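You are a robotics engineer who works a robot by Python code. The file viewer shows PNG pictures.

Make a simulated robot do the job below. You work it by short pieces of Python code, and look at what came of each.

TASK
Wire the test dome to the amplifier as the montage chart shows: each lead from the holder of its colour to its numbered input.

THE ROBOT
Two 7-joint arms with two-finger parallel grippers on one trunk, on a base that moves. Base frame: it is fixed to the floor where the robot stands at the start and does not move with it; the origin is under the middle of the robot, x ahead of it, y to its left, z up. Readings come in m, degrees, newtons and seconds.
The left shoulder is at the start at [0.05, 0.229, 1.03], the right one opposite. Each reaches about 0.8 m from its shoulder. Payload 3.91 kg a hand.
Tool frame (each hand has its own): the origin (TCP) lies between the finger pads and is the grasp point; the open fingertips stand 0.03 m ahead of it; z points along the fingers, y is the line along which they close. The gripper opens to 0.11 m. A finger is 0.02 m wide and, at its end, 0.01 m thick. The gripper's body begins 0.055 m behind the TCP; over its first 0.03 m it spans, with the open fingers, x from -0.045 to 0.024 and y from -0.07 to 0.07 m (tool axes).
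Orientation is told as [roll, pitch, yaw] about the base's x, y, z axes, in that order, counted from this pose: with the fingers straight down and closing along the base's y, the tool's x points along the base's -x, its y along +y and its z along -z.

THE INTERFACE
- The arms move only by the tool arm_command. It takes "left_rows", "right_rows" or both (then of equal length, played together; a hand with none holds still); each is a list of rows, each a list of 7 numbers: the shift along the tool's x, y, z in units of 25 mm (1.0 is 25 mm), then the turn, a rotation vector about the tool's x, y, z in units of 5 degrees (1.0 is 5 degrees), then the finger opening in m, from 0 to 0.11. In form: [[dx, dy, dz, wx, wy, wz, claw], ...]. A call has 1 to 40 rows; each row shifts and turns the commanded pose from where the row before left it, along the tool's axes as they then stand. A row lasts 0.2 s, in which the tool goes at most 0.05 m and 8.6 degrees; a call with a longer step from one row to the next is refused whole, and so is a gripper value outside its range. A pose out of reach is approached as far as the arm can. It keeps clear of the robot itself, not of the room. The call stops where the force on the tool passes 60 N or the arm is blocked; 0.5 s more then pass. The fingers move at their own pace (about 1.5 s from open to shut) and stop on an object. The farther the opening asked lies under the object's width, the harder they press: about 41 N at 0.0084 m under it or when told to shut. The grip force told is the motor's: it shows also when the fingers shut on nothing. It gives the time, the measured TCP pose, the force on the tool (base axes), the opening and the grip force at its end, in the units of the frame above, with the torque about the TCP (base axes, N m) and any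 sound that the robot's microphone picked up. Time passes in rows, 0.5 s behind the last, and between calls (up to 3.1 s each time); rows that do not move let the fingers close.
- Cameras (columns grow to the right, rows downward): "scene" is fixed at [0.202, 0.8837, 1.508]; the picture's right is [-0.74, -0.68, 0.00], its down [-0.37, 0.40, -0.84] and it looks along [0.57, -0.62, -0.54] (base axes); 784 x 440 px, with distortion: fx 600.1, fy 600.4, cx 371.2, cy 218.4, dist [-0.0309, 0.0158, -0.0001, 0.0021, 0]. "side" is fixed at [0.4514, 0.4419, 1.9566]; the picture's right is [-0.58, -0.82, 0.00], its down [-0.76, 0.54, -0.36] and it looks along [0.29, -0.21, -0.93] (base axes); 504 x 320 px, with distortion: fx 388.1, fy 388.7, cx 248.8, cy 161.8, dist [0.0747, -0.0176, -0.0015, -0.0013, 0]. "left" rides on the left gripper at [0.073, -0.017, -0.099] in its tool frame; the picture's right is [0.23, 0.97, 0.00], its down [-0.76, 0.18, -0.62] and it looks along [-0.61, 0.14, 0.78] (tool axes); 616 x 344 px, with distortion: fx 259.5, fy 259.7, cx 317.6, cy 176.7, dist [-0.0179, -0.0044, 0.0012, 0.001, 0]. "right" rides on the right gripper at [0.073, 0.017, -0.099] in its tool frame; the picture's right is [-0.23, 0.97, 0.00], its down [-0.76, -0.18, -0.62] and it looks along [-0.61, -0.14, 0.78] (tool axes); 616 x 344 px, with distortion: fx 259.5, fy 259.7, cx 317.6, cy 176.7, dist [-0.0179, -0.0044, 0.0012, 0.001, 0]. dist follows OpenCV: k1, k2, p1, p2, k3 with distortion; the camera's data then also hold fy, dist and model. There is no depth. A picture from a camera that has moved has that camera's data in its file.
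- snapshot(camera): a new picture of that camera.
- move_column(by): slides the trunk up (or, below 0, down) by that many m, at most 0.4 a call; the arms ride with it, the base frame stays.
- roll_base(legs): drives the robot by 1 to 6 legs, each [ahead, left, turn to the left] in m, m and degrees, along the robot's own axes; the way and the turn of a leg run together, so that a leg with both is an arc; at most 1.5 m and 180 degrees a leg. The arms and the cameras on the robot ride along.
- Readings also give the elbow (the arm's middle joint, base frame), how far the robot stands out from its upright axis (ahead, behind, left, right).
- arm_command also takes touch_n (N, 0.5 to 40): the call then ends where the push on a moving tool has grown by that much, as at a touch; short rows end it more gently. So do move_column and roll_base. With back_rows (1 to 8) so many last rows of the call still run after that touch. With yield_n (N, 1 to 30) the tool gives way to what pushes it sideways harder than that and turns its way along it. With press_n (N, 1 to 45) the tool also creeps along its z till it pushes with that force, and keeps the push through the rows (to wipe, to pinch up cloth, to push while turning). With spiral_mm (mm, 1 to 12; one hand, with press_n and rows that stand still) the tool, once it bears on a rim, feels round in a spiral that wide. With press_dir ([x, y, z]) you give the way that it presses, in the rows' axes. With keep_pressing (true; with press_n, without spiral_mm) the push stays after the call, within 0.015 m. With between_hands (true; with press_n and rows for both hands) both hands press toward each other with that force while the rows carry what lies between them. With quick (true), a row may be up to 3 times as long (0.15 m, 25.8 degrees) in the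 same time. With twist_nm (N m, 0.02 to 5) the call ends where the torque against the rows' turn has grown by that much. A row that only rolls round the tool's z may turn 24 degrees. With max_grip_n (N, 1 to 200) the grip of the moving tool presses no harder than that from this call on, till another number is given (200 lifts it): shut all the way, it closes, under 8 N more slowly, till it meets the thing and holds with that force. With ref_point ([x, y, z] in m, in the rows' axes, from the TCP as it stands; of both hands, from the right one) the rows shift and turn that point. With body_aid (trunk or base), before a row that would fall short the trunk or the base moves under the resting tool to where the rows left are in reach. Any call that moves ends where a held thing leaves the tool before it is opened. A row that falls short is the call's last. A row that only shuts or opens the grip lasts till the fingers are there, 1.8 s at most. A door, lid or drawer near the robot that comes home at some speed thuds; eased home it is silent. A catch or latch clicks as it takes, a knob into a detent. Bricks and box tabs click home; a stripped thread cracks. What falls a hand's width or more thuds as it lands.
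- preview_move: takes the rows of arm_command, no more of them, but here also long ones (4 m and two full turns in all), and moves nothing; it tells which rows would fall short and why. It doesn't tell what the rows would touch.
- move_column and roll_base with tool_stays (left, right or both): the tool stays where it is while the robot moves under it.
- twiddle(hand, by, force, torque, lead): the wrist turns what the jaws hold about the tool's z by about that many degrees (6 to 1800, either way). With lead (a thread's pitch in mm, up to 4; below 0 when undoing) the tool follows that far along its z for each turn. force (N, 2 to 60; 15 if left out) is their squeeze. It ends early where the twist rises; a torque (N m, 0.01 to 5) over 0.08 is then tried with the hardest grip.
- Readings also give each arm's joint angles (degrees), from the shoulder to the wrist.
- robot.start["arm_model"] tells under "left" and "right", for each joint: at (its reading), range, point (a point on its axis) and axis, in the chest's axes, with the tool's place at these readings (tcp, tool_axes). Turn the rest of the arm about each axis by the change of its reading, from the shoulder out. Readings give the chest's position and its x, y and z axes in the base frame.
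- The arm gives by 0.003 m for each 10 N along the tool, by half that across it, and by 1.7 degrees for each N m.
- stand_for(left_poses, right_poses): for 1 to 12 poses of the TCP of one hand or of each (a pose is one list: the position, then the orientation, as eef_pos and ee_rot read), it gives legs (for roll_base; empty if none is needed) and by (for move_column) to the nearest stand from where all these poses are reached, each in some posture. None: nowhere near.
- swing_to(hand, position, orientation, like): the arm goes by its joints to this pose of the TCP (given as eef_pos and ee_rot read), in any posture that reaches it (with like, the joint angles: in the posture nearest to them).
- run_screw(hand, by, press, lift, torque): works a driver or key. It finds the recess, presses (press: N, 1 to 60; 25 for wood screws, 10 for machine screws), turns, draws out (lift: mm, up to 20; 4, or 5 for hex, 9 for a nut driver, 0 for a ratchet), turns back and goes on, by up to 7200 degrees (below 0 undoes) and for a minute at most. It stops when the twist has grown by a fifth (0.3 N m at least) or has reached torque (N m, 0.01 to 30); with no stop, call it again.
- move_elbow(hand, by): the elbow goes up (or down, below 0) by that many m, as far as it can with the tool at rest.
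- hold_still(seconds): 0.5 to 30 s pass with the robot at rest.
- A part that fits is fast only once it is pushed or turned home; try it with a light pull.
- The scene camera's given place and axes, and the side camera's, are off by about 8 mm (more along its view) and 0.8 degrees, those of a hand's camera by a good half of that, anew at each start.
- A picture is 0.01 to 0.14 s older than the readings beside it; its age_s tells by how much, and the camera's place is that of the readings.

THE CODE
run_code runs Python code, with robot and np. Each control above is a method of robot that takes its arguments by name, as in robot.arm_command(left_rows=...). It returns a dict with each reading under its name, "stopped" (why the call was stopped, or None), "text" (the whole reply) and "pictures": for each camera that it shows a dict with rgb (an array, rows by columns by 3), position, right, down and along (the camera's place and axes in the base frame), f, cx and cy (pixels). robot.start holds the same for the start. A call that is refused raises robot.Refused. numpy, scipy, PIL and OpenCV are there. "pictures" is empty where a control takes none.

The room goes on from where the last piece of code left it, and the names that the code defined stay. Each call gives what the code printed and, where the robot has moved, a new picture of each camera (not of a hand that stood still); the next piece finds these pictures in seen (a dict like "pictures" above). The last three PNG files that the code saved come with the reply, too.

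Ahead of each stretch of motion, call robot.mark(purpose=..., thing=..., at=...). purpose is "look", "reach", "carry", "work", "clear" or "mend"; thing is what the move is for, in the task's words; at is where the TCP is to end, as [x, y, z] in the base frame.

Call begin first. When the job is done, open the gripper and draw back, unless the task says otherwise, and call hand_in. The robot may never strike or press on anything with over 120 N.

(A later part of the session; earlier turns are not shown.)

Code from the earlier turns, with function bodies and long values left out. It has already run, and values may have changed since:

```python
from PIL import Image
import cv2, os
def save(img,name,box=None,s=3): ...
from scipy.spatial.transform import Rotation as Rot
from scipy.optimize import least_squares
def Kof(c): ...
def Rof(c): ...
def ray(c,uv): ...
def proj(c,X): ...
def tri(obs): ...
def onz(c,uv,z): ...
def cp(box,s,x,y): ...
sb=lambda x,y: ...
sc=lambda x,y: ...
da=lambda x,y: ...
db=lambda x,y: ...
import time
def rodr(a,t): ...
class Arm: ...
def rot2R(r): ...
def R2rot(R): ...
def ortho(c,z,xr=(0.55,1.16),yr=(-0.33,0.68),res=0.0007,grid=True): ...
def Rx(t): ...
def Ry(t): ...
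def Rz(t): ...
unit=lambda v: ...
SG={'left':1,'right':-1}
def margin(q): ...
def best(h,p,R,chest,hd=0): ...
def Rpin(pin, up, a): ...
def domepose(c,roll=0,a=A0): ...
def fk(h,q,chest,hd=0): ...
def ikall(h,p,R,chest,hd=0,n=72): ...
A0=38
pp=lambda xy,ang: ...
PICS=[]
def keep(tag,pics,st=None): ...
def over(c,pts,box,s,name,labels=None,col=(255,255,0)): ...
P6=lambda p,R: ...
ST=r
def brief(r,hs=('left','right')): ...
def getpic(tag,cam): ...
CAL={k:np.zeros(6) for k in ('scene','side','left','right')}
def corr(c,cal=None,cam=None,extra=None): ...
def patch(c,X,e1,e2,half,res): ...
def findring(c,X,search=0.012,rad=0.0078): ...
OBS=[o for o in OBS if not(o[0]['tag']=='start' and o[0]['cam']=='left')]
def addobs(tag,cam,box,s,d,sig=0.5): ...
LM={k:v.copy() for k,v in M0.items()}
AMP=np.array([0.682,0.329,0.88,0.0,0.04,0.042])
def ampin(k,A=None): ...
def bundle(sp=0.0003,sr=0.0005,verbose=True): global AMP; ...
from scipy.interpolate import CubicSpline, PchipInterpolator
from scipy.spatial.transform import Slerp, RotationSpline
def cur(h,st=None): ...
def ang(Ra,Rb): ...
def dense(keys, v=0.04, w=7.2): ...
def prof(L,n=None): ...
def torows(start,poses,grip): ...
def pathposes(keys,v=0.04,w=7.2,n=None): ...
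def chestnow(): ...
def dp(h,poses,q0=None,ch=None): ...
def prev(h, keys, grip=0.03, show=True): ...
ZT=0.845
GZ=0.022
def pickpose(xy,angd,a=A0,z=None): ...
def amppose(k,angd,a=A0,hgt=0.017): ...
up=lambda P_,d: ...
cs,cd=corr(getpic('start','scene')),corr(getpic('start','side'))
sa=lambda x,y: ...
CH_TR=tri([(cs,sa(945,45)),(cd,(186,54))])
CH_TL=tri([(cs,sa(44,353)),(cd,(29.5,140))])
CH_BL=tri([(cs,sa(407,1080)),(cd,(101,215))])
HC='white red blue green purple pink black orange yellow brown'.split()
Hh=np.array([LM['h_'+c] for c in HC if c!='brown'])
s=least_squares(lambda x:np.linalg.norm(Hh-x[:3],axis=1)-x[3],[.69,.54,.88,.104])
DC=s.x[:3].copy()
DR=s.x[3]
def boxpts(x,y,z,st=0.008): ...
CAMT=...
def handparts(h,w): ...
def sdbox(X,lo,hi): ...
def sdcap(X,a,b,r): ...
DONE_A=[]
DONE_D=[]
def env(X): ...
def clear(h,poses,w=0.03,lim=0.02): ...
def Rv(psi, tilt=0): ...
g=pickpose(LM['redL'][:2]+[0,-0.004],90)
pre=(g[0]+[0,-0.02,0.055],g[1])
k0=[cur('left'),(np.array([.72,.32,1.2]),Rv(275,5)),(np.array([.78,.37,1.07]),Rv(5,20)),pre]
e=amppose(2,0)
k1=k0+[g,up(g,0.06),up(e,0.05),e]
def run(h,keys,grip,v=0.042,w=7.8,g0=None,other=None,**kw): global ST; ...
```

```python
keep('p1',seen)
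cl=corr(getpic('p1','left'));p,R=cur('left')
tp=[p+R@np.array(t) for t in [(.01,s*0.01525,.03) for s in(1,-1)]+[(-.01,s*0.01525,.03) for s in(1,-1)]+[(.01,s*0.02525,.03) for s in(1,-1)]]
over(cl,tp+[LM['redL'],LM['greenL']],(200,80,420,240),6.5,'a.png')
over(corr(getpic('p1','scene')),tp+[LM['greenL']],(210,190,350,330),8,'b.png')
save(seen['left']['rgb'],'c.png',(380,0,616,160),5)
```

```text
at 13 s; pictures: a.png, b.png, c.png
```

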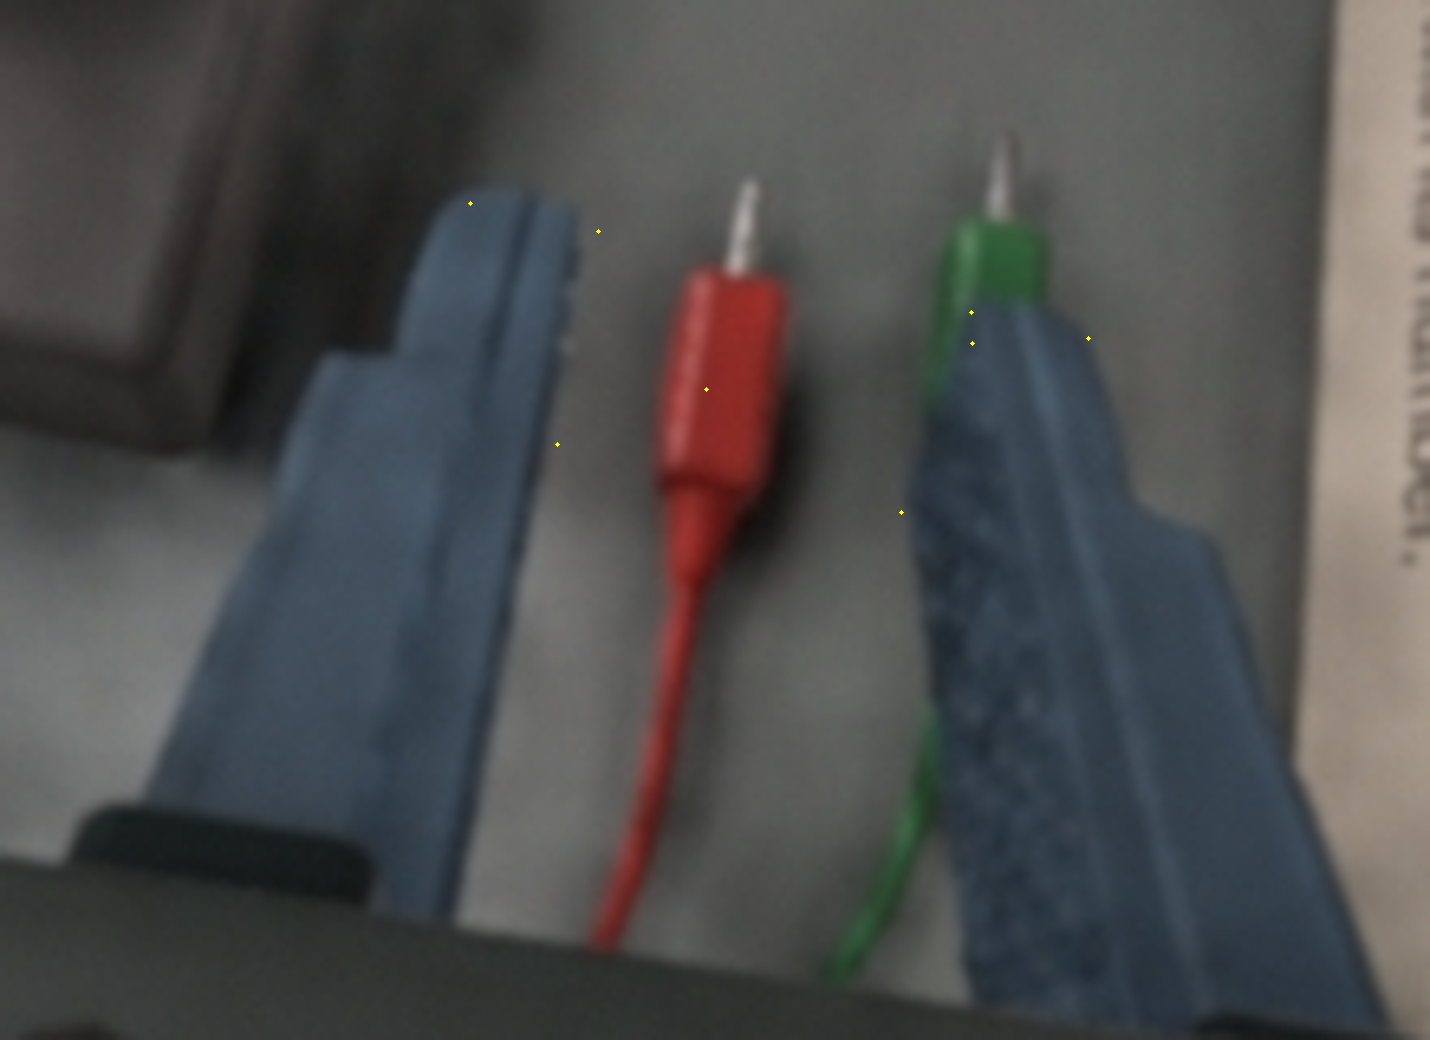

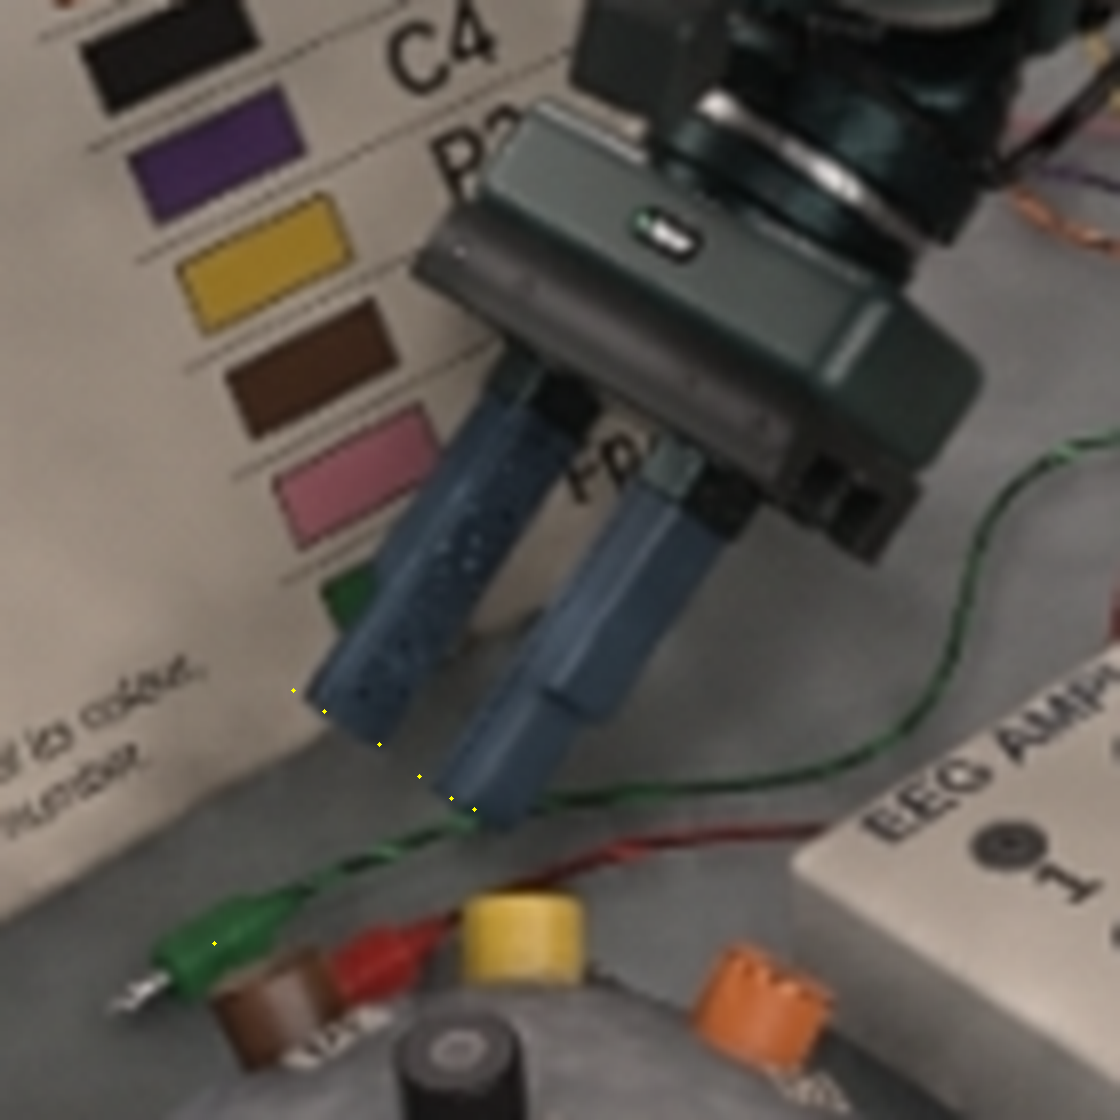

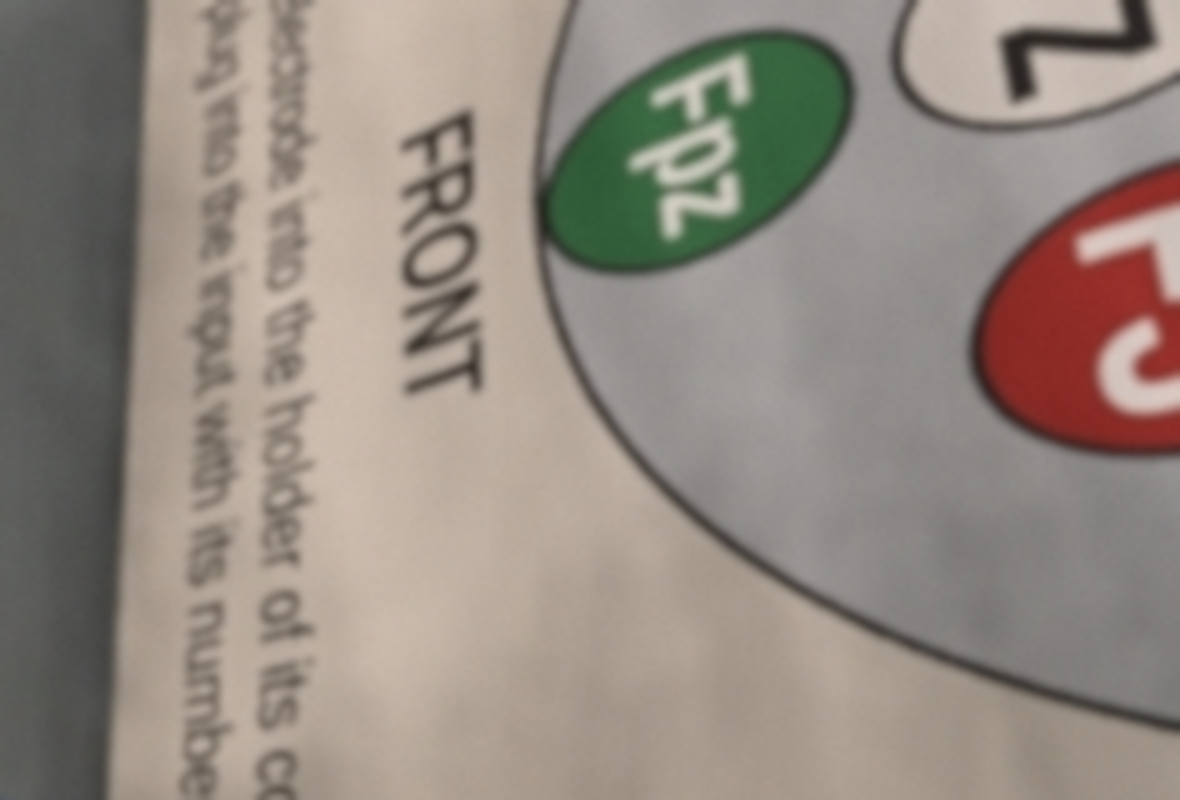

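```python
for i in range(3):
    r=robot.snapshot(camera='left');c=r['pictures']['left'];print(list(r.keys())[:8],c['position'],c['along'],r.get('left_eef_pos'),r.get('left_ee_rot'),r.get('time_s'))
print(seen['left']['position'],seen['left']['along'],np.abs(c['rgb'].astype(int)-seen['left']['rgb']).mean())
for d in PICS:
    if d['cam'] in('left','right'): print(d['tag'],d['cam'],d['R'].T@(d['position']-d['p']),np.degrees(Rot.from_matrix(CAMT[d['cam']][1].T@d['R'].T@Rof(d)).as_rotvec()).round(2))
def tile(items,name):
    ims=[]
    for c,box,s in items:
        im=Image.fromarray(c['rgb']).crop(box);ims.append(np.array(im.resize((int(im.width*s),int(im.height*s)),Image.LANCZOS)))
    H=max(i.shape[0] for i in ims);Image.fromarray(np.concatenate([np.pad(i,((0,H-i.shape[0]),(0,0),(0,0))) for i in ims],1)).save(name)
r1=getpic('s1','right');l1=getpic('s1','left');l0=getpic('start','left');r0=getpic('start','right')
tile([(r0,(180,130,250,200),10),(r0,(400,85,470,155),10)],'a.png')
tile([(l0,(160,80,230,150),10),(l0,(390,130,460,200),10)],'b.png')
```

```text
['stopped', 'text', 'taken', 'pictures'] [0.8234 0.3856 1.0414] [ 0.1434  0.2438 -0.9592] None None None
['stopped', 'text', 'taken', 'pictures'] [0.8234 0.3856 1.0414] [ 0.1434  0.2438 -0.9592] None None None
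['stopped', 'text', 'taken', 'pictures'] [0.8234 0.3856 1.0414] [ 0.1434  0.2438 -0.9592] None None None
[0.8234 0.3856 1.0414] [ 0.1434  0.2438 -0.9592] 5.099477436323366
start right [ 0.0745  0.0185 -0.0989] [-0.2   0.11 -0.09]
start left [ 0.0726 -0.0179 -0.0996] [-0.02  0.03 -0.  ]
s1 right [ 0.0725  0.0178 -0.0997] [0.06 0.15 0.15]
s1 left [ 0.0739 -0.0186 -0.0985] [ 0.04 -0.11 -0.08]
s2 right [ 0.0726  0.0179 -0.1003] [-0.04  0.05 -0.09]
s2 left [ 0.0733 -0.0162 -0.0991] [-0.14  0.01 -0.01]
p1 right [ 0.0728  0.0196 -0.0981] [ 0.01  0.08 -0.03]
p1 left [ 0.0736 -0.0173 -0.1003] [ 0.01 -0.17 -0.06]
at 13 s; pictures: a.png, b.png
```

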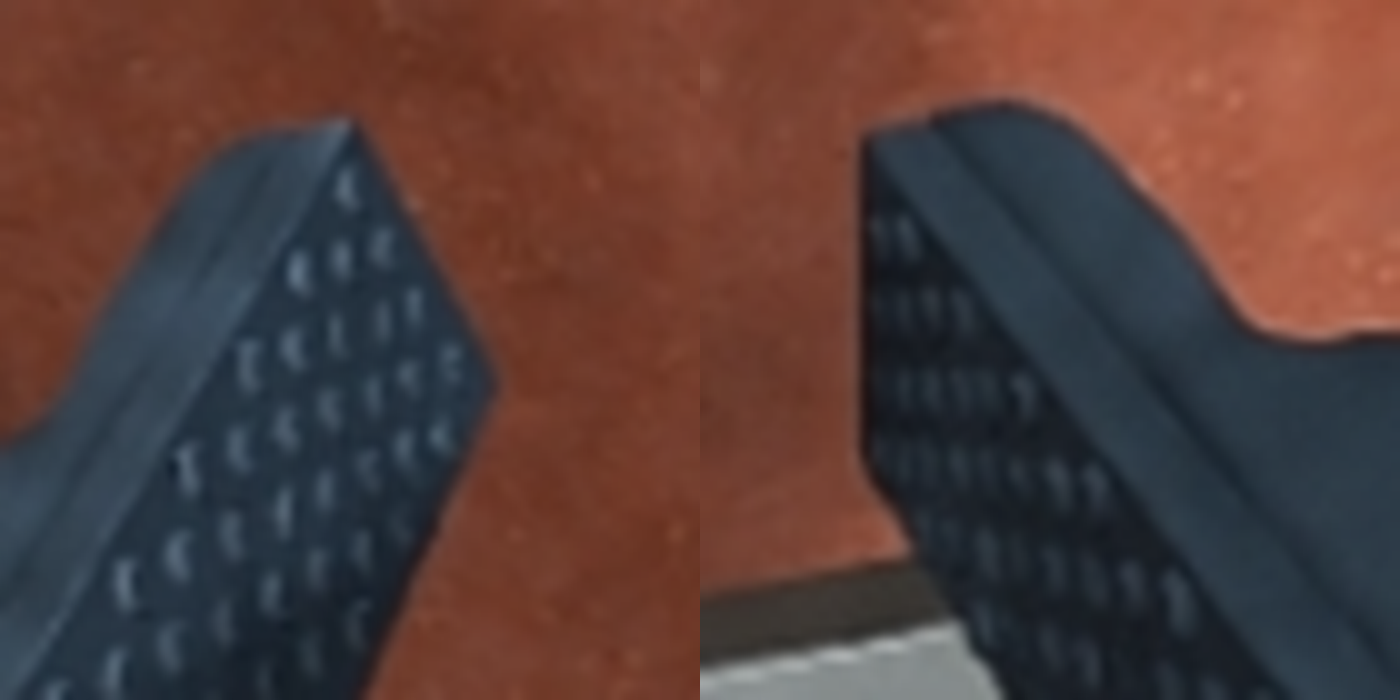

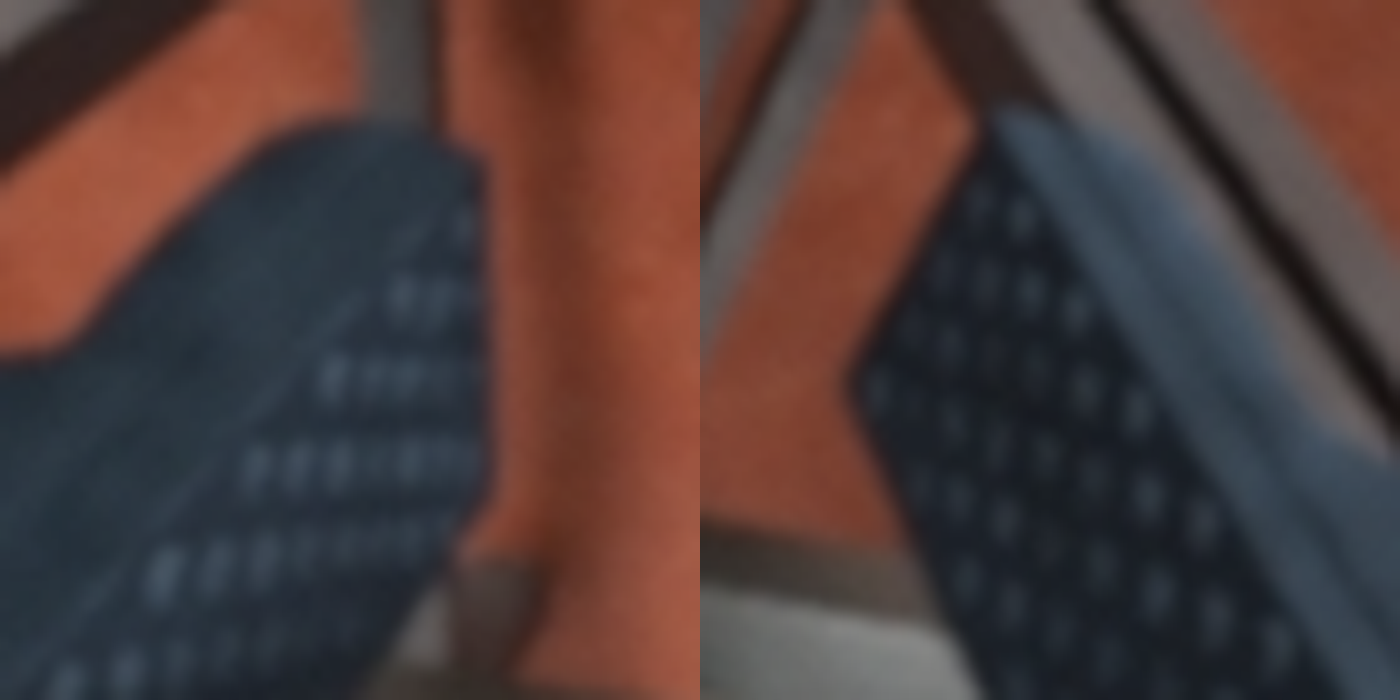

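```python
def findblob(c,uv,r=12,dark=True):
    x,y=int(round(uv[0])),int(round(uv[1]));g=c['rgb'][y-r:y+r+1,x-r:x+r+1].astype(float).mean(2)
    edge=np.r_[g[0],g[-1],g[:,0],g[:,-1]];m=g<(np.median(edge)*0.55+np.percentile(g,8)*0.45)
    from scipy import ndimage as ni
    m=ni.binary_fill_holes(ni.binary_closing(m,iterations=1));lab,n=ni.label(m);k=np.argmax(np.bincount(lab.ravel())[1:])+1;cy,cx=ni.center_of_mass(lab==k);return np.array([x-r+cx,y-r+cy])
scr={'right':[(114,282),(186,272),(400,243),(505,228)],'left':[(92,230),(211,247),(453,281),(532,290)]}
SCR={}
for h in scr:
    av=np.mean([getpic(t,h)['rgb'].astype(float) for t in('start','s1','s2')],0)
    SCR[h]=[findblob({'rgb':av},uv,19 if abs(uv[1]-235)<15 else 14) for uv in scr[h]];print(h,np.round(SCR[h],1).tolist())
TOBS=[] # (cam, kind, sx, sy, w, uv, sig)
for h,d in {'right':[(1,-1,214.55,141.25),(-1,-1,229.55,168.25),(1,1,415.65,97.85),(-1,1,415.55,130.35)],'left':[(1,-1,208.25,95.55),(-1,-1,209.05,129.25),(1,1,418.75,139.55),(-1,1,404.05,167.55)]}.items():
    for sx,sy,u,v in d: TOBS.append((h,'tip',sx,sy,0.11,np.array([u,v]),0.4))
    for i,uv in enumerate(SCR[h]): TOBS.append((h,'scr',[1,0,0,1][i],[-1,-1,1,1][i],0,uv,0.7))
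for sx,sy,u,v in [(1,-1,582,208),(1,1,975,298),(-1,1,910,500)]: TOBS.append(('left','tip',sx,sy,0.0302,np.array(cp((200,80),6.5,u,v)),0.8))
TG=np.array([0.01,0.03,0.0,0.024,-0.061,0.017,0.038]) # half width, tip z, gap offset, screw x,z,y0,y1
def toolcam(h,cal=None):
    c=dict(getpic('start',h));c['position']=CAMT[h][0];c['right'],c['down'],c['along']=CAMT[h][1].T;return corr(c,cal)
def tpoint(o,T):
    return [o[2]*T[0],o[3]*(o[4]/2+T[2]),T[1]] if o[1]=='tip' else [T[3],o[3]*T[5+o[2]],T[4]]
# chart matches
cb=np.array([.9185,0.43,.847]);ce=unit(np.array([1.066,0.43,1.111])-cb);cy_=np.array([0,-1.,0]);cn=np.cross(ce,cy_)
def chartpt(c,uv):
    o,d=ray(c,uv);return o+d*((cb-o)@cn)/(d@cn)
def match(ca,cb_,X,e1,e2,half=0.016,search=0.008,res=0.0004):
    A,_=patch(ca,X,e1,e2,half,res);B,_=patch(cb_,X,e1,e2,half+search,res)
    f=lambda I:cv2.GaussianBlur(I.astype(np.float32).mean(2),(0,0),2.0)
    m=cv2.matchTemplate(f(B),f(A),cv2.TM_CCOEFF_NORMED);j,i=np.unravel_index(m.argmax(),m.shape)
    if min(i,j)==0 or max(i,j)==m.shape[0]-1: return None,0,None
    sub=lambda a,b,c:0.5*(a-c)/(a-2*b+c)
    o=(np.array([i+sub(*m[j,i-1:i+2]),j+sub(*m[j-1:j+2,i])])-(m.shape[0]-1)/2)*res
    return proj(cb_,X+o[0]*e1+o[1]*e2)[0],m.max(),o
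ref=getpic('start','scene');CHP={}
for k,uv in dict(fpz=(171,272),fz=(161.5,251.5),f3=(183,239),f4=(137,261),cz=(150,226.5),c3=(177.5,214),c4=(120,240),p3=(161,195),front=(178,288),n3=(309,234),n8=(305,222),n4=(299,210),tfpz=(287,246),tp4=(282,235),gre=(261,263),pin=(255,250),bro=(249,236),tx1=(200,287),tx2=(150,322),tx3=(225,276)).items():
    X=chartpt(corr(ref),uv);CHP['c_'+k]=(X,uv)
def addchart(c,thr=0.86):
    cc=corr(c);out=[]
    for k,(X,uv) in CHP.items():
        q=proj(cc,[X+a*0.016*cy_+b*0.016*ce for a in(-1,1) for b in(-1,1)]);H,W=c['rgb'].shape[:2]
        if ((X-cc['position'])@cc['along'])<0.03 or q.min()<0 or q[:,0].max()>W or q[:,1].max()>H: continue
        u,s_,o=match(corr(ref),cc,X,cy_,ce)
        if s_>thr:
            if not any(t[1]==k for t in OBS): OBS.append((ref,k,np.array(uv,float),0.2));LM[k]=X
            OBS.append((c,k,u,0.4));out.append((k[2:],round(float(s_),2),(o*1e3).round(1).tolist()))
    print(c['tag'],c['cam'],out)
for t,cm in [('start','side'),('s1','right'),('s1','left'),('s2','right'),('s2','left'),('p1','left'),('p1','right')]: addchart(getpic(t,cm))
```

```text
right [[113.4, 281.5], [185.1, 272.1], [399.6, 242.5], [502.9, 221.8]]
left [[90.9, 229.7], [209.8, 246.7], [452.2, 280.0], [531.7, 289.4]]
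start side [('fpz', 0.94, [-3.0, -2.4]), ('fz', 0.91, [-2.8, -2.1]), ('f3', 0.95, [-2.8, -1.9]), ('f4', 0.96, [-3.1, -2.1]), ('cz', 0.96, [-2.6, -1.8]), ('c3', 0.95, [-2.5, -1.5]), ('c4', 0.96, [-3.0, -2.1]), ('p3', 0.93, [-2.4, -1.3]), ('front', 0.94, [-3.6, -2.7]), ('n3', 0.87, [-2.7, -2.1]), ('n8', 0.92, [-2.4, -2.1]), ('n4', 0.93, [-2.3, -1.3]), ('tfpz', 0.89, [-2.4, -2.6]), ('tp4', 0.93, [-2.5, -1.9]), ('gre', 0.97, [-6.8, -2.6]), ('bro', 0.98, [-6.2, -2.0]), ('tx1', 0.89, [-3.1, -2.5]), ('tx2', 0.9, [-3.8, -3.2]), ('tx3', 0.91, [-3.2, -2.6])]
s1 right [('fpz', 0.92, [-6.1, 0.1]), ('fz', 0.92, [-5.3, 0.4]), ('f4', 0.96, [-5.9, 0.1]), ('c4', 0.96, [-5.4, 0.3]), ('front', 0.95, [-6.8, -0.3])]
s1 left [('front', 0.9, [-3.2, 0.3]), ('n8', 0.86, [-1.7, -0.0]), ('n4', 0.87, [-1.6, 0.6]), ('gre', 0.95, [-1.4, -0.2]), ('bro', 0.96, [-1.2, 0.3]), ('tx3', 0.87, [-4.0, 0.4])]
s2 right [('fpz', 0.95, [-7.3, -2.1]), ('fz', 0.95, [-6.7, -1.7]), ('f3', 0.97, [-6.3, -1.4]), ('cz', 0.97, [-6.2, -1.2]), ('c3', 0.96, [-5.6, -1.0]), ('p3', 0.95, [-5.3, -0.6]), ('front', 0.96, [-7.8, -2.5]), ('tfpz', 0.92, [-5.6, -2.3]), ('tp4', 0.96, [-5.3, -1.7]), ('bro', 0.98, [-2.6, -1.6]), ('tx1', 0.91, [-7.7, -2.6])]
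s2 left [('cz', 0.87, [-6.5, -0.3]), ('front', 0.9, [-7.2, -1.3]), ('gre', 0.96, [-6.2, -1.4]), ('bro', 0.96, [-4.8, -1.0])]
p1 left []
p1 right [('c3', 0.96, [-7.1, -1.6]), ('p3', 0.95, [-6.7, -1.2]), ('tp4', 0.91, [-6.4, -2.3])]
at 13 s; pictures: none, as the robot has not moved
```

```python
for k in('c_gre','c_bro','c_pin'): CHP.pop(k)
OBS=[o for o in OBS if o[1] not in('c_gre','c_bro','c_pin')]
TOBS=[o for o in TOBS if not(o[0]=='right' and o[1]=='scr' and o[2]==1 and o[3]==1)]+[('right','scr',1,1,0,np.array([504.3,227.7]),1.0)]
addobs('p1','left',(200,80),6.5,dict(redL=(718,383)),1.0)
from scipy.sparse import lil_matrix
PS={'p':0.0004,'r':0.0008}
def bundle(verbose=True):
    global AMP,TG
    names=sorted({o[1] for o in OBS if o[1][:2]!='in'});pics=[]
    for o in OBS:
        if not any(o[0] is p for p in pics): pics.append(o[0])
    hp=[p for p in pics if p['cam'] in('left','right')];cams=list(CAL);hi={id(p):i for i,p in enumerate(hp)}
    grp=[[o for o in OBS if o[0] is p] for p in pics];UV=[np.array([o[2] for o in g]) for g in grp];SGm=[np.array([o[3] for o in g])[:,None] for g in grp]
    ni={k:i for i,k in enumerate(names+['in%d'%k for k in range(1,13)])};IDX=[np.array([ni[o[1]] for o in g]) for g in grp]
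    L0=np.array([LM[k] for k in names]);x0=np.concatenate([np.concatenate([CAL[k] for k in cams]),AMP,TG,L0.ravel(),np.zeros(6*len(hp))]);n0=37;n1=n0+L0.size
    def un(x):
        A=x[24:30];return {k:x[6*i:6*i+6] for i,k in enumerate(cams)},A,x[30:37],np.concatenate([x[n0:n1].reshape(-1,3),[ampin(k,A) for k in range(1,13)]]),x[n1:].reshape(-1,6)
    def f(x,det=False):
        cal,A,T,L,e=un(x);r=[];D=[]
        for p,g,uv,sg,ix in zip(pics,grp,UV,SGm,IDX):
            ex=e[hi[id(p)]] if id(p) in hi else None
            d=proj(corr(p,cal,extra=ex),L[ix])-uv;r.append((d/sg).ravel());D.append((p,g,d,ex))
        for h in('left','right'):
            g=[o for o in TOBS if o[0]==h];d=proj(toolcam(h,cal),[tpoint(o,T) for o in g])-np.array([o[5] for o in g]);r.append((d/np.array([o[6] for o in g])[:,None]).ravel());D.append((dict(tag='tool',cam=h),g,d,None))
        if det: return D
        for k in cams:
            s=(np.array([.008,.008,.012,.014,.014,.014]) if k in('scene','side') else np.array([.004,.004,.005,.007,.007,.007]));r.append(cal[k]/s)
        r.append((e/np.array([PS['p']]*3+[PS['r']]*3)).ravel());r.append((T[:3]-[.01,.03,0])/[.001,.002,.0003]);r.append((L[:len(names)]-L0).ravel()/0.05)
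        return np.concatenate(r)
    s=least_squares(f,x0,x_scale=1e-3,loss='soft_l1',f_scale=2.,max_nfev=15)
    cal,A,T,L,e=un(s.x);CAL.update(cal);AMP=A;TG=T;LM.update({k:L[i] for k,i in ni.items()})
    for p in hp: p['ex']=e[hi[id(p)]]
    sd=np.sqrt(np.diag(np.linalg.inv(s.jac.T@s.jac)))
    if verbose:
        for i,k in enumerate(cams): print(k,np.round(CAL[k][:3]*1e3,1),np.round(np.degrees(CAL[k][3:]),2),'sd',np.round(sd[6*i:6*i+3]*1e3,1))
        print('amp',AMP,sd[24:27],'TG',TG,'cost %.0f/%d'%(s.cost,len(s.fun)))
        for p,g,d,ex in f(s.x,True):
            w=np.linalg.norm(d,axis=1).argmax()
            if verbose>1 or np.abs(d).max()>1.5: print(p['tag'],p['cam'],len(g),'rms %.2f'%np.sqrt((d**2).mean()),g[w][1],d[w].round(1),'' if ex is None else (np.round(ex*1e3,1)))
t=time.time();bundle(0)
def refitchart():
    global cb,ce,cy_,cn
    Xs=np.array([LM[k] for k in CHP if k in LM]);cb=Xs.mean(0);u,s_,vt=np.linalg.svd(Xs-cb);cn=vt[2];cy_=unit(np.array([0,-1.,0])+cn[1]*cn);ce=unit(np.cross(cy_,cn));ce*=np.sign(ce[2])
    for k,(X,uv) in CHP.items(): CHP[k]=(chartpt(corr(ref),uv),uv)
    print('chart',cb,cn,s_[2]/np.sqrt(len(Xs)))
refitchart();addchart(getpic('p1','left'));bundle(2);print(time.time()-t)
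```

```text
chart [0.9603 0.4523 0.9239] [ 0.872   0.0031 -0.4896] 0.000523561421979466
p1 left [('fpz', 0.97, [-4.4, 0.6]), ('front', 0.98, [-4.9, 0.1]), ('tx1', 0.92, [-4.3, -0.4])]
scene [  3.7 -10.   -6.8] [-0.01  0.22 -0.11] sd [1.7 2.2 1.6]
side [ -2.   -2.6 -11.1] [ 0.24 -0.04  0.23] sd [2.9 3.3 1.7]
left [0.7 1.6 8.9] [0.32 0.3  0.04] sd [0.2 0.7 0.9]
right [2.  0.3 2.7] [-0.26 -0.03  0.07] sd [0.2 0.7 0.9]
amp [0.682  0.3265 0.8939 0.0043 0.04   0.0421] [0.0005 0.0006 0.0011] TG [ 0.0096  0.03    0.0006  0.0223 -0.0628  0.0256  0.0465] cost 46/759
start scene 55 rms 0.13 greenL [ 0.2 -0.6] 
start side 61 rms 0.17 orangeN [-0.2  0.7] 
s1 right 39 rms 0.13 redR [-0.3 -0.3] [-0.1 -0.2 -0.3  0.3  0.1 -0.7]
s1 left 26 rms 0.20 greenL [ 1.  -0.2] [ 0.6  0.3  0.1 -0.4  1.8  0.2]
s2 right 27 rms 0.15 greenL [-0.6 -0.1] [ 0.1 -0.1 -0.   0.3  0.3  0.2]
s2 left 20 rms 0.18 greenL [0.8 0.1] [-0.8 -0.2  0.2  0.2 -1.3 -0.8]
start right 10 rms 0.11 in7 [ 0.1 -0.3] [ 0.   0.2 -0.  -0.2 -0.1  0.4]
start left 3 rms 0.10 in10 [-0.1 -0.2] [ 0.1 -0.   0.   0.1  0.1 -0. ]
p1 right 3 rms 0.06 c_c3 [-0.1  0.1] [-0.1  0.1  0.1 -0.2 -0.3  0.1]
p1 left 4 rms 0.34 redL [-0.5 -0.8] [ 0.   0.  -0.  -0.   0.   0.1]
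tool left 11 rms 0.54 tip [-0.8 -1.6] 
tool right 8 rms 0.22 scr [-0.1 -0.5] 
5.061122894287109
at 13 s; pictures: none, as the robot has not moved
```

```python
def cc_(c): return corr(c,extra=c.get('ex'))
def plugwire(F,Rp,dim):
    # F: middle of the front face, Rp columns: pin, side, up
    L,W,H,Lp=dim;seg=[]
    for a in(-1,1):
        for b in(-1,1): seg.append(([0,a*W/2,b*H/2],[-L,a*W/2,b*H/2]))
        for u in(0,-L): seg+=[([u,a*W/2,-H/2],[u,a*W/2,H/2]),([u,-W/2,a*H/2],[u,W/2,a*H/2])]
    seg+=[([0,0,0],[Lp,0,0]),([-L,0,0],[-L-0.012,0,0])]
    return [(F+Rp@np.array(a),F+Rp@np.array(b)) for a,b in seg]
def view(c,X,half,size=600,segs=(),pts=(),gain=1.0):
    uv=proj(c,X)[0];d=(np.array(X)-c['position'])@c['along'];r=half*c['f']/d;s=size/(2*r)
    M=np.array([[s,0,size/2-s*uv[0]],[0,s,size/2-s*uv[1]]]);im=cv2.warpAffine(c['rgb'],M,(size,size),flags=cv2.INTER_CUBIC)
    if gain!=1: im=np.clip(255*(im/255.)**(1/gain),0,255).astype(np.uint8)
    T=lambda Y:tuple(int(round(t*16)) for t in M@np.r_[proj(c,Y)[0],1])
    for a,b in segs: cv2.line(im,T(a),T(b),(255,255,0),1,cv2.LINE_AA,4)
    for a in pts: cv2.circle(im,T(a),40,(0,255,255),-1,cv2.LINE_AA,4)
    return im,M
def show(ims,name='a.png'): Image.fromarray(np.concatenate([i[0] if isinstance(i,tuple) else i for i in ims],1)).save(name)
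def Rflat(a): return Rz(np.radians(a))
cl=cc_(getpic('p1','left'))
for k in ['redL','greenL','tc_far','tc_near','blueN','whiteN','yellowN','purpleN','redR']: print(k,LM[k],end=' ')
print()
q=lambda x,y:cp((200,80),6.5,x,y)
for nm,xy,z in [('tip',(751,180),.854),('topFL',(697,272),.860),('topFR',(786,281),.860),('topBL',(672,474),.860),('topBR',(762,482),.860),('cone',(690,580),.854),('gtip',(1006,132),.854),('gFL',(965,222),.86),('gFR',(1046,228),.86)]: print(nm,onz(cl,q(*xy),z))
SL=(0.024,0.011,0.014,0.013)
Fr=np.array([.8425,.4715,.854]);sg=plugwire(Fr,Rflat(90),SL)
show([view(cl,Fr-[0,.008,0],.03,600,sg),view(cc_(getpic('s2','right')),Fr-[0,.008,0],.03,600,sg)])
Fp=LM['whiteN']+[-.012,0,0];sg=plugwire(Fp,Rflat(180),SL)
show([view(cc_(getpic(*t)),LM['whiteN'],.03,450,sg) for t in [('start','scene'),('start','right'),('s1','right')]],'b.png')
TH=(0.024,0.016,0.016,0.010)
Fp=LM['yellowN']+[-.012,0,0];sg=plugwire(Fp,Rflat(180),TH)
show([view(cc_(getpic(*t)),LM['yellowN'],.03,450,sg) for t in [('start','scene'),('s1','left'),('s1','right')]],'c.png')
```

```text
redL [0.8425 0.4591 0.8589] greenL [0.8727 0.4726 0.8569] tc_far [ 1.1331 -0.2972  0.8455] tc_near [ 0.573  -0.2976  0.8474] blueN [ 0.6132 -0.2594  0.8531] whiteN [ 0.6103 -0.0736  0.8535] yellowN [0.6274 0.0581 0.8554] purpleN [0.6118 0.1835 0.8549] redR [ 0.842  -0.0185  0.8571] 
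tip [0.8435 0.4867 0.854 ]
topFL [0.8386 0.4707 0.86  ]
topFR [0.8486 0.4719 0.86  ]
topBL [0.8395 0.4467 0.86  ]
topBR [0.8493 0.4478 0.86  ]
cone [0.8438 0.4371 0.854 ]
gtip [0.8736 0.5007 0.854 ]
gFL [0.8684 0.4841 0.86  ]
gFR [0.8782 0.4856 0.86  ]
at 13 s; pictures: a.png, b.png, c.png
```

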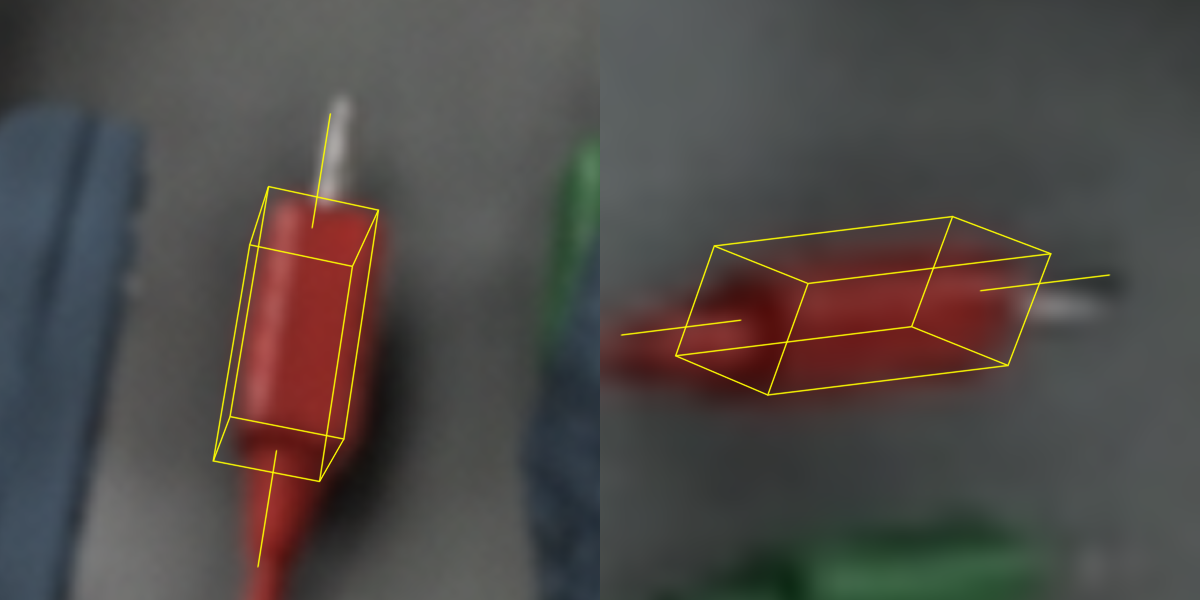

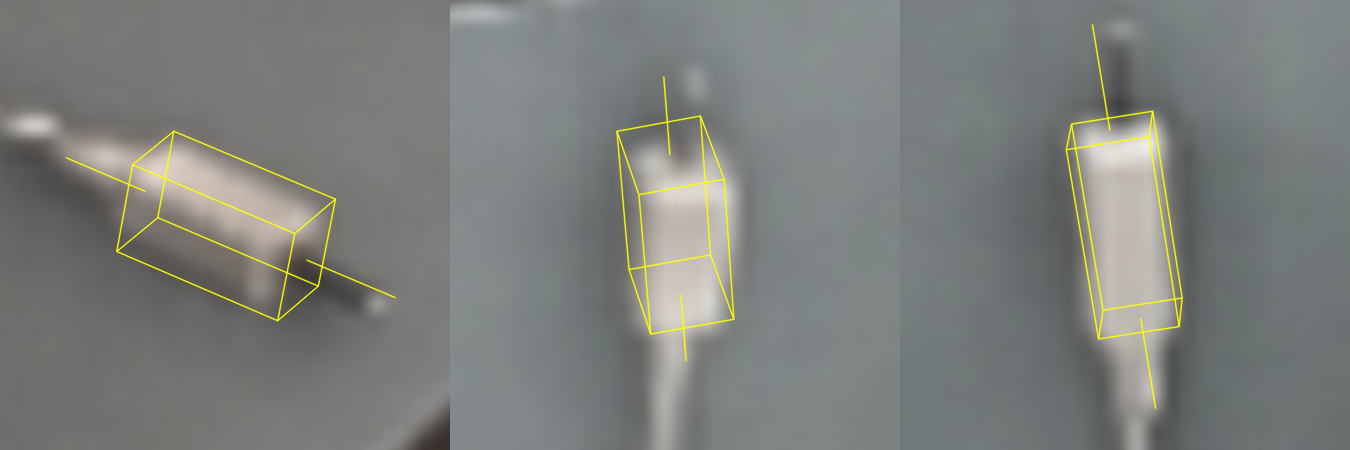

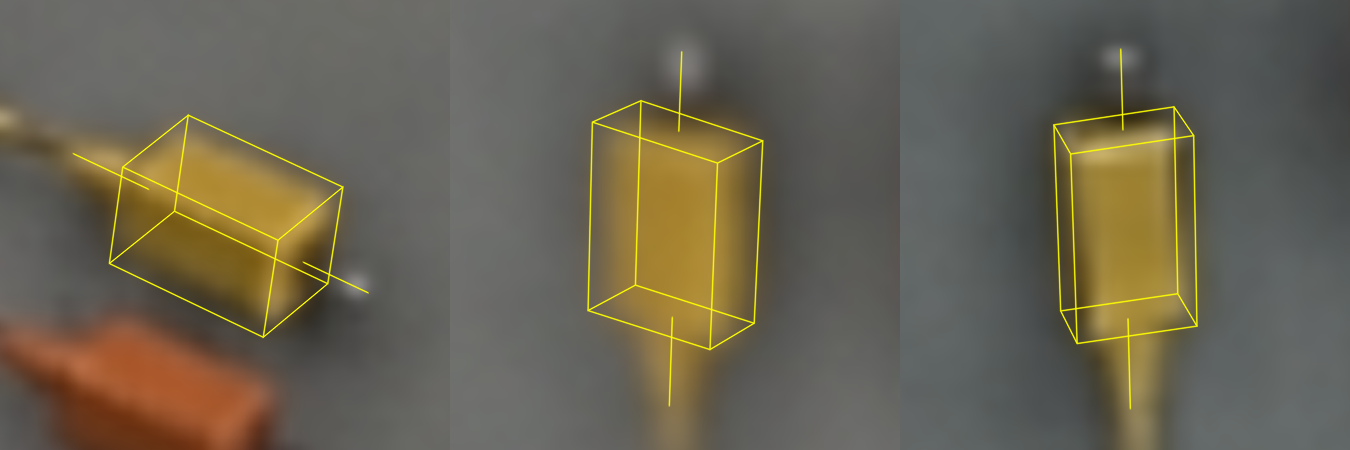

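```python
ZT=0.849;HW=0.0096
DIM={'slim':(0.024,0.011,0.011,0.014),'thick':(0.024,0.015,0.015,0.010)}
def grasp(F,yaw,a=A0,u0=-0.0140,lift=0.001):
    pin=np.array([np.cos(np.radians(yaw)),np.sin(np.radians(yaw)),0]);R=Rpin(pin,[0,0,1],a)
    corner=np.array([F[0],F[1],ZT+lift])+u0*pin
    return corner-R@[-HW,0,0.03],R
def campose(c):
    h=c['cam'];R=Rof(c)@CAMT[h][1].T;u,s_,vt=np.linalg.svd(R);R=u@vt;return np.array(c['position'])-R@CAMT[h][0],R
def avgpose(ps):
    return np.mean([p for p,R in ps],0),Rot.from_matrix(np.array([R for p,R in ps])).mean().as_matrix()
def now(h,pic=None):
    c=dict(pic or seen[h]);c['cam']=h;return avgpose([cur(h),campose(c)])
def line(P0,P1,n):
    sl=Slerp([0,1],Rot.from_matrix(np.array([P0[1],P1[1]])));return [(P0[0]+(P1[0]-P0[0])*t,sl(t).as_matrix()) for t in np.arange(1,n+1)/n]
F=np.array([.8436,.472,ZT+.0055]);G=grasp(F,91,lift=0)
s0=avgpose([now('left'),pre]);a1=up(G,0.004)
po=pathposes([s0,(a1[0]+[0,-0.002,0.02],a1[1]),a1],v=0.01)+line(a1,up(G,-0.005),9)
print(G[0],clear('left',po[:-9],w=0.022))
robot.mark(purpose='reach',thing="red lead's slim plug",at=[float(x) for x in G[0]])
r=robot.arm_command(left_rows=torows(s0,po,0.022),touch_n=2.5);ST=r;brief(r,['left'])
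p,R=cur('left');print('corner',p+R@[-HW,0,.03])
```

```text
[0.8442 0.4403 0.875 ] tip-table 4@7 body-amp 10@7 fing-table 18@7
t 17.1 stopped stopped in row 14 (left hand): the force on the tool changed by as much as was asked; the commanded pose now lies on the row's line, as far along as the tool got chest [0.3684, 0.1023, 1.1664]
left [0.8433, 0.4394, 0.876] [0.0, 52.0, -88.9] F [-0.4, -0.1, -0.3] M [0.0, 0.03, -0.03] w 0.0219 0.0 q [94.4, 22.3, -130.9, 83.4, -108.8, 96.2, 151.0]
{"left joints allow a turn about the tool's z of": [320.0, -20.0], 'stopped in row 14 (left hand)': "the force on the tool changed by as much as was asked; the commanded pose now lies on the row's line, as far along as the tool got"}
corner [0.843  0.4571 0.85  ]
at 17 s; pictures: scene, left, side
```

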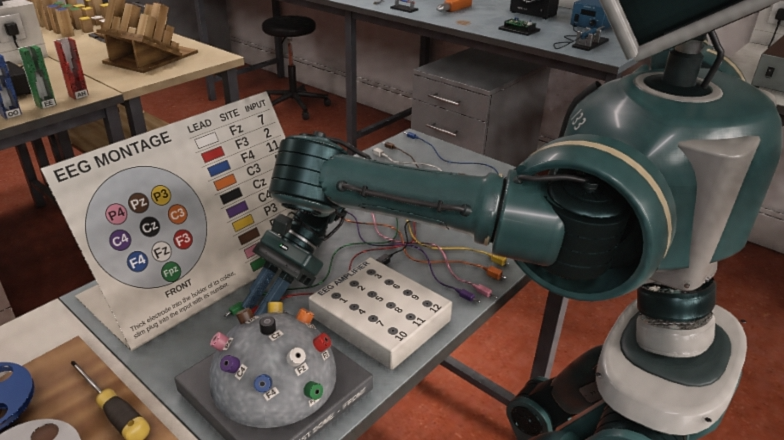

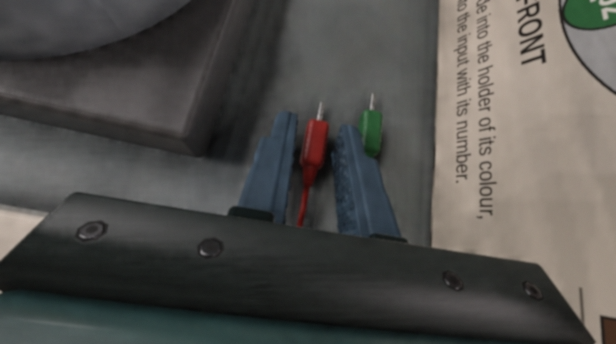

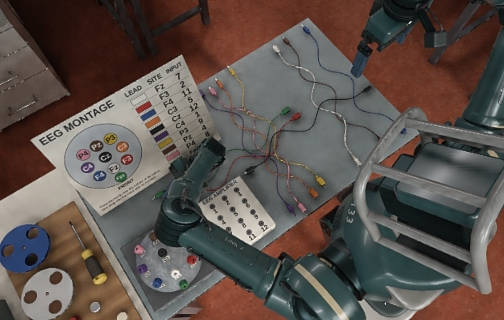

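```python
keep('p2',seen);c=getpic('p2','left');print(campose(c)[0]+campose(c)[1]@[-HW,0,.03])
p,R=now('left');print('corner',p+R@[-HW,0,.03],'upper',p+R@[HW,0,.03])
cl=corr(c);addchart(c)
sg=plugwire(F,Rflat(91),DIM['slim']);tp=[p+R@np.array([sx*HW,sy*0.0115,.03]) for sx in(1,-1) for sy in(1,-1)]
show([view(cl,F-[0,.008,0],.03,700,sg,tp),view(cl,F-[0,.008,0],.03,700,gain=1.3)])
```

```text
[0.8436 0.4577 0.8512]
corner [0.8433 0.4574 0.8506] upper [0.8431 0.4692 0.8657]
p2 left [('tx1', 0.94, [-4.9, -0.3])]
at 17 s; pictures: a.png
```

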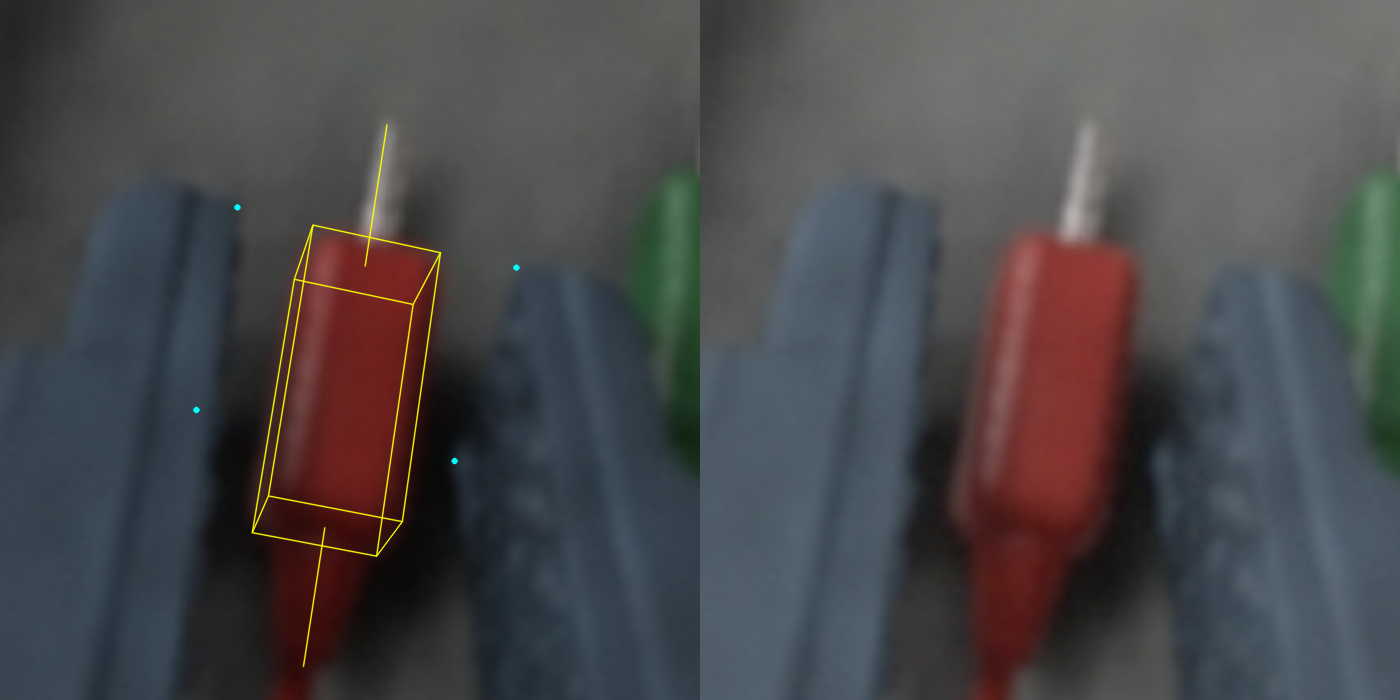

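```python
ZT=0.850
def shut(h,dz=0.0,w=0.0):
    global ST
    R=cur(h)[1];d=R.T@[0,0,dz]/0.025
    rows=([[float(d[0]),float(d[1]),float(d[2]),0,0,0,ST[h+'_width']]] if dz else [])+[[0,0,0,0,0,0,w]]
    r=robot.arm_command(**{h+'_rows':rows});ST=r;brief(r,[h]);return r
def pintool(a): a=np.radians(a);return np.array([np.sin(a),0,np.cos(a)]),np.array([np.cos(a),0,-np.sin(a)])
def plugpose(X,n,upv,Ft,gap,a=A0):
    # TCP pose that sets the plug's front face gap above the socket X with outward normal n
    R=Rpin(-np.array(n,float),upv,a);return X+gap*np.array(n)-R@Ft,R
az=lambda d:np.array([np.cos(np.radians(d)),np.sin(np.radians(d)),0])
Z=np.array([0,0,1.])
r=shut('left',0.0004)
c=dict(r['pictures']['left']);G1=now('left',c);keep('p2c',{'left':c})
F[2]=ZT+.0055;Ft=G1[1].T@(F-G1[0]);print('Ft',Ft);Ft[1]=0
e=plugpose(ampin(2),Z,az(0),Ft,0.026)
keys=[G1,(G1[0]+[0,-0.012,0.055],G1[1]),(e[0]+[0.02,0.01,0.04],e[1]),e]
print(clear('left',pathposes(keys)[2:],0.011));ok=prev('left',keys,0.0)
if ok and 0.006<ST['left_width']<0.013:
    robot.mark(purpose='carry',thing="red lead's slim plug to input 2",at=[float(x) for x in e[0]-[0,0,.026]])
    run('left',keys,0.0,v=0.03)
```

```text
t 17.8 stopped None chest [0.3684, 0.1024, 1.1664]
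left [0.8433, 0.4395, 0.876] [0.1, 52.0, -88.8] F [-0.8, 0.9, -0.3] M [-0.04, 0.01, 0.01] w 0.0105 40.5 q [94.4, 22.3, -130.9, 83.4, -108.8, 96.2, 151.0]
{"left joints allow a turn about the tool's z of": [320.0, -20.0]}
Traceback (most recent call last):
  File "code25", line 15, in <module>
    c=dict(r['pictures']['left']);G1=now('left',c);keep('p2c',{'left':c})
           ~~~~~~~~~~~~~^^^^^^^^
KeyError: 'left'
at 18 s; pictures: scene, left, side
```

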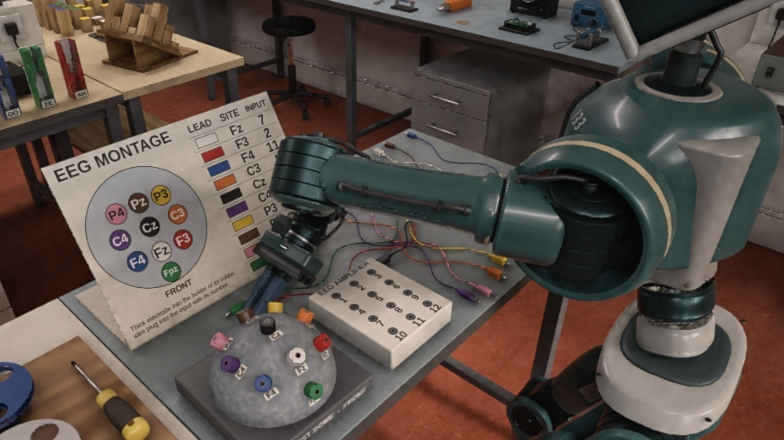

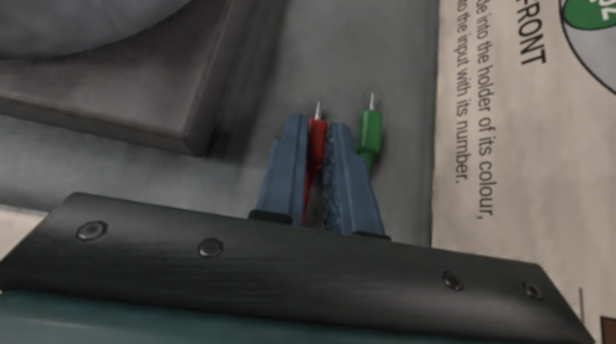

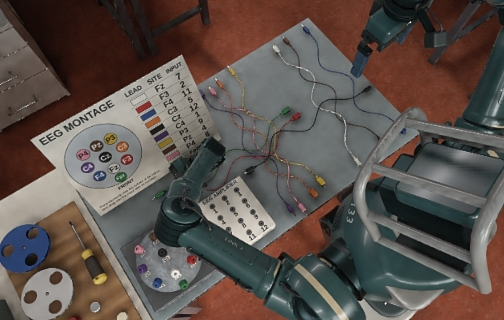

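```python
def snap(h,tag=None):
    c=dict(robot.snapshot(camera=h)['pictures'][h]);c['cam']=h
    if tag: keep(tag,{h:c});return PICS[-1]
    return c
keep('p2c',seen);c=getpic('p2c','left');G1=now('left',c)
F[2]=ZT+.0055;Ft=G1[1].T@(F-G1[0]);print('Ft',Ft);Ft[1]=0
e=plugpose(ampin(2),Z,az(0),Ft,0.026)
keys=[G1,(G1[0]+[0,-0.012,0.055],G1[1]),(e[0]+[0.02,0.01,0.04],e[1]),e]
print(clear('left',pathposes(keys)[2:],0.011));ok=prev('left',keys,0.0)
if ok:
    robot.mark(purpose='carry',thing="red lead's slim plug to input 2",at=[float(x) for x in e[0]-[0,0,.026]])
    run('left',keys,0.0,v=0.03)
```

```text
Ft [0.0032 0.0006 0.0384]

rows 22 | own: margin 16 step 7 end [ 104.   28. -125.   82.  -48.   95.   36.] | every row is in reach
t 22.6 stopped None chest [0.3684, 0.1023, 1.1662]
left [0.7618, 0.3281, 0.9517] [-0.2, -37.9, -179.5] F [-1.0, 0.7, 0.4] M [-0.01, -0.01, -0.02] w 0.0108 40.7 q [95.1, 33.0, -109.8, 82.6, -57.9, 102.0, 42.3]
{"left joints allow a turn about the tool's z of": [220.0, -140.0]}
off [-1.2  1.3 -0.4] 0.42 rows 21
at 23 s; pictures: scene, left, side
```

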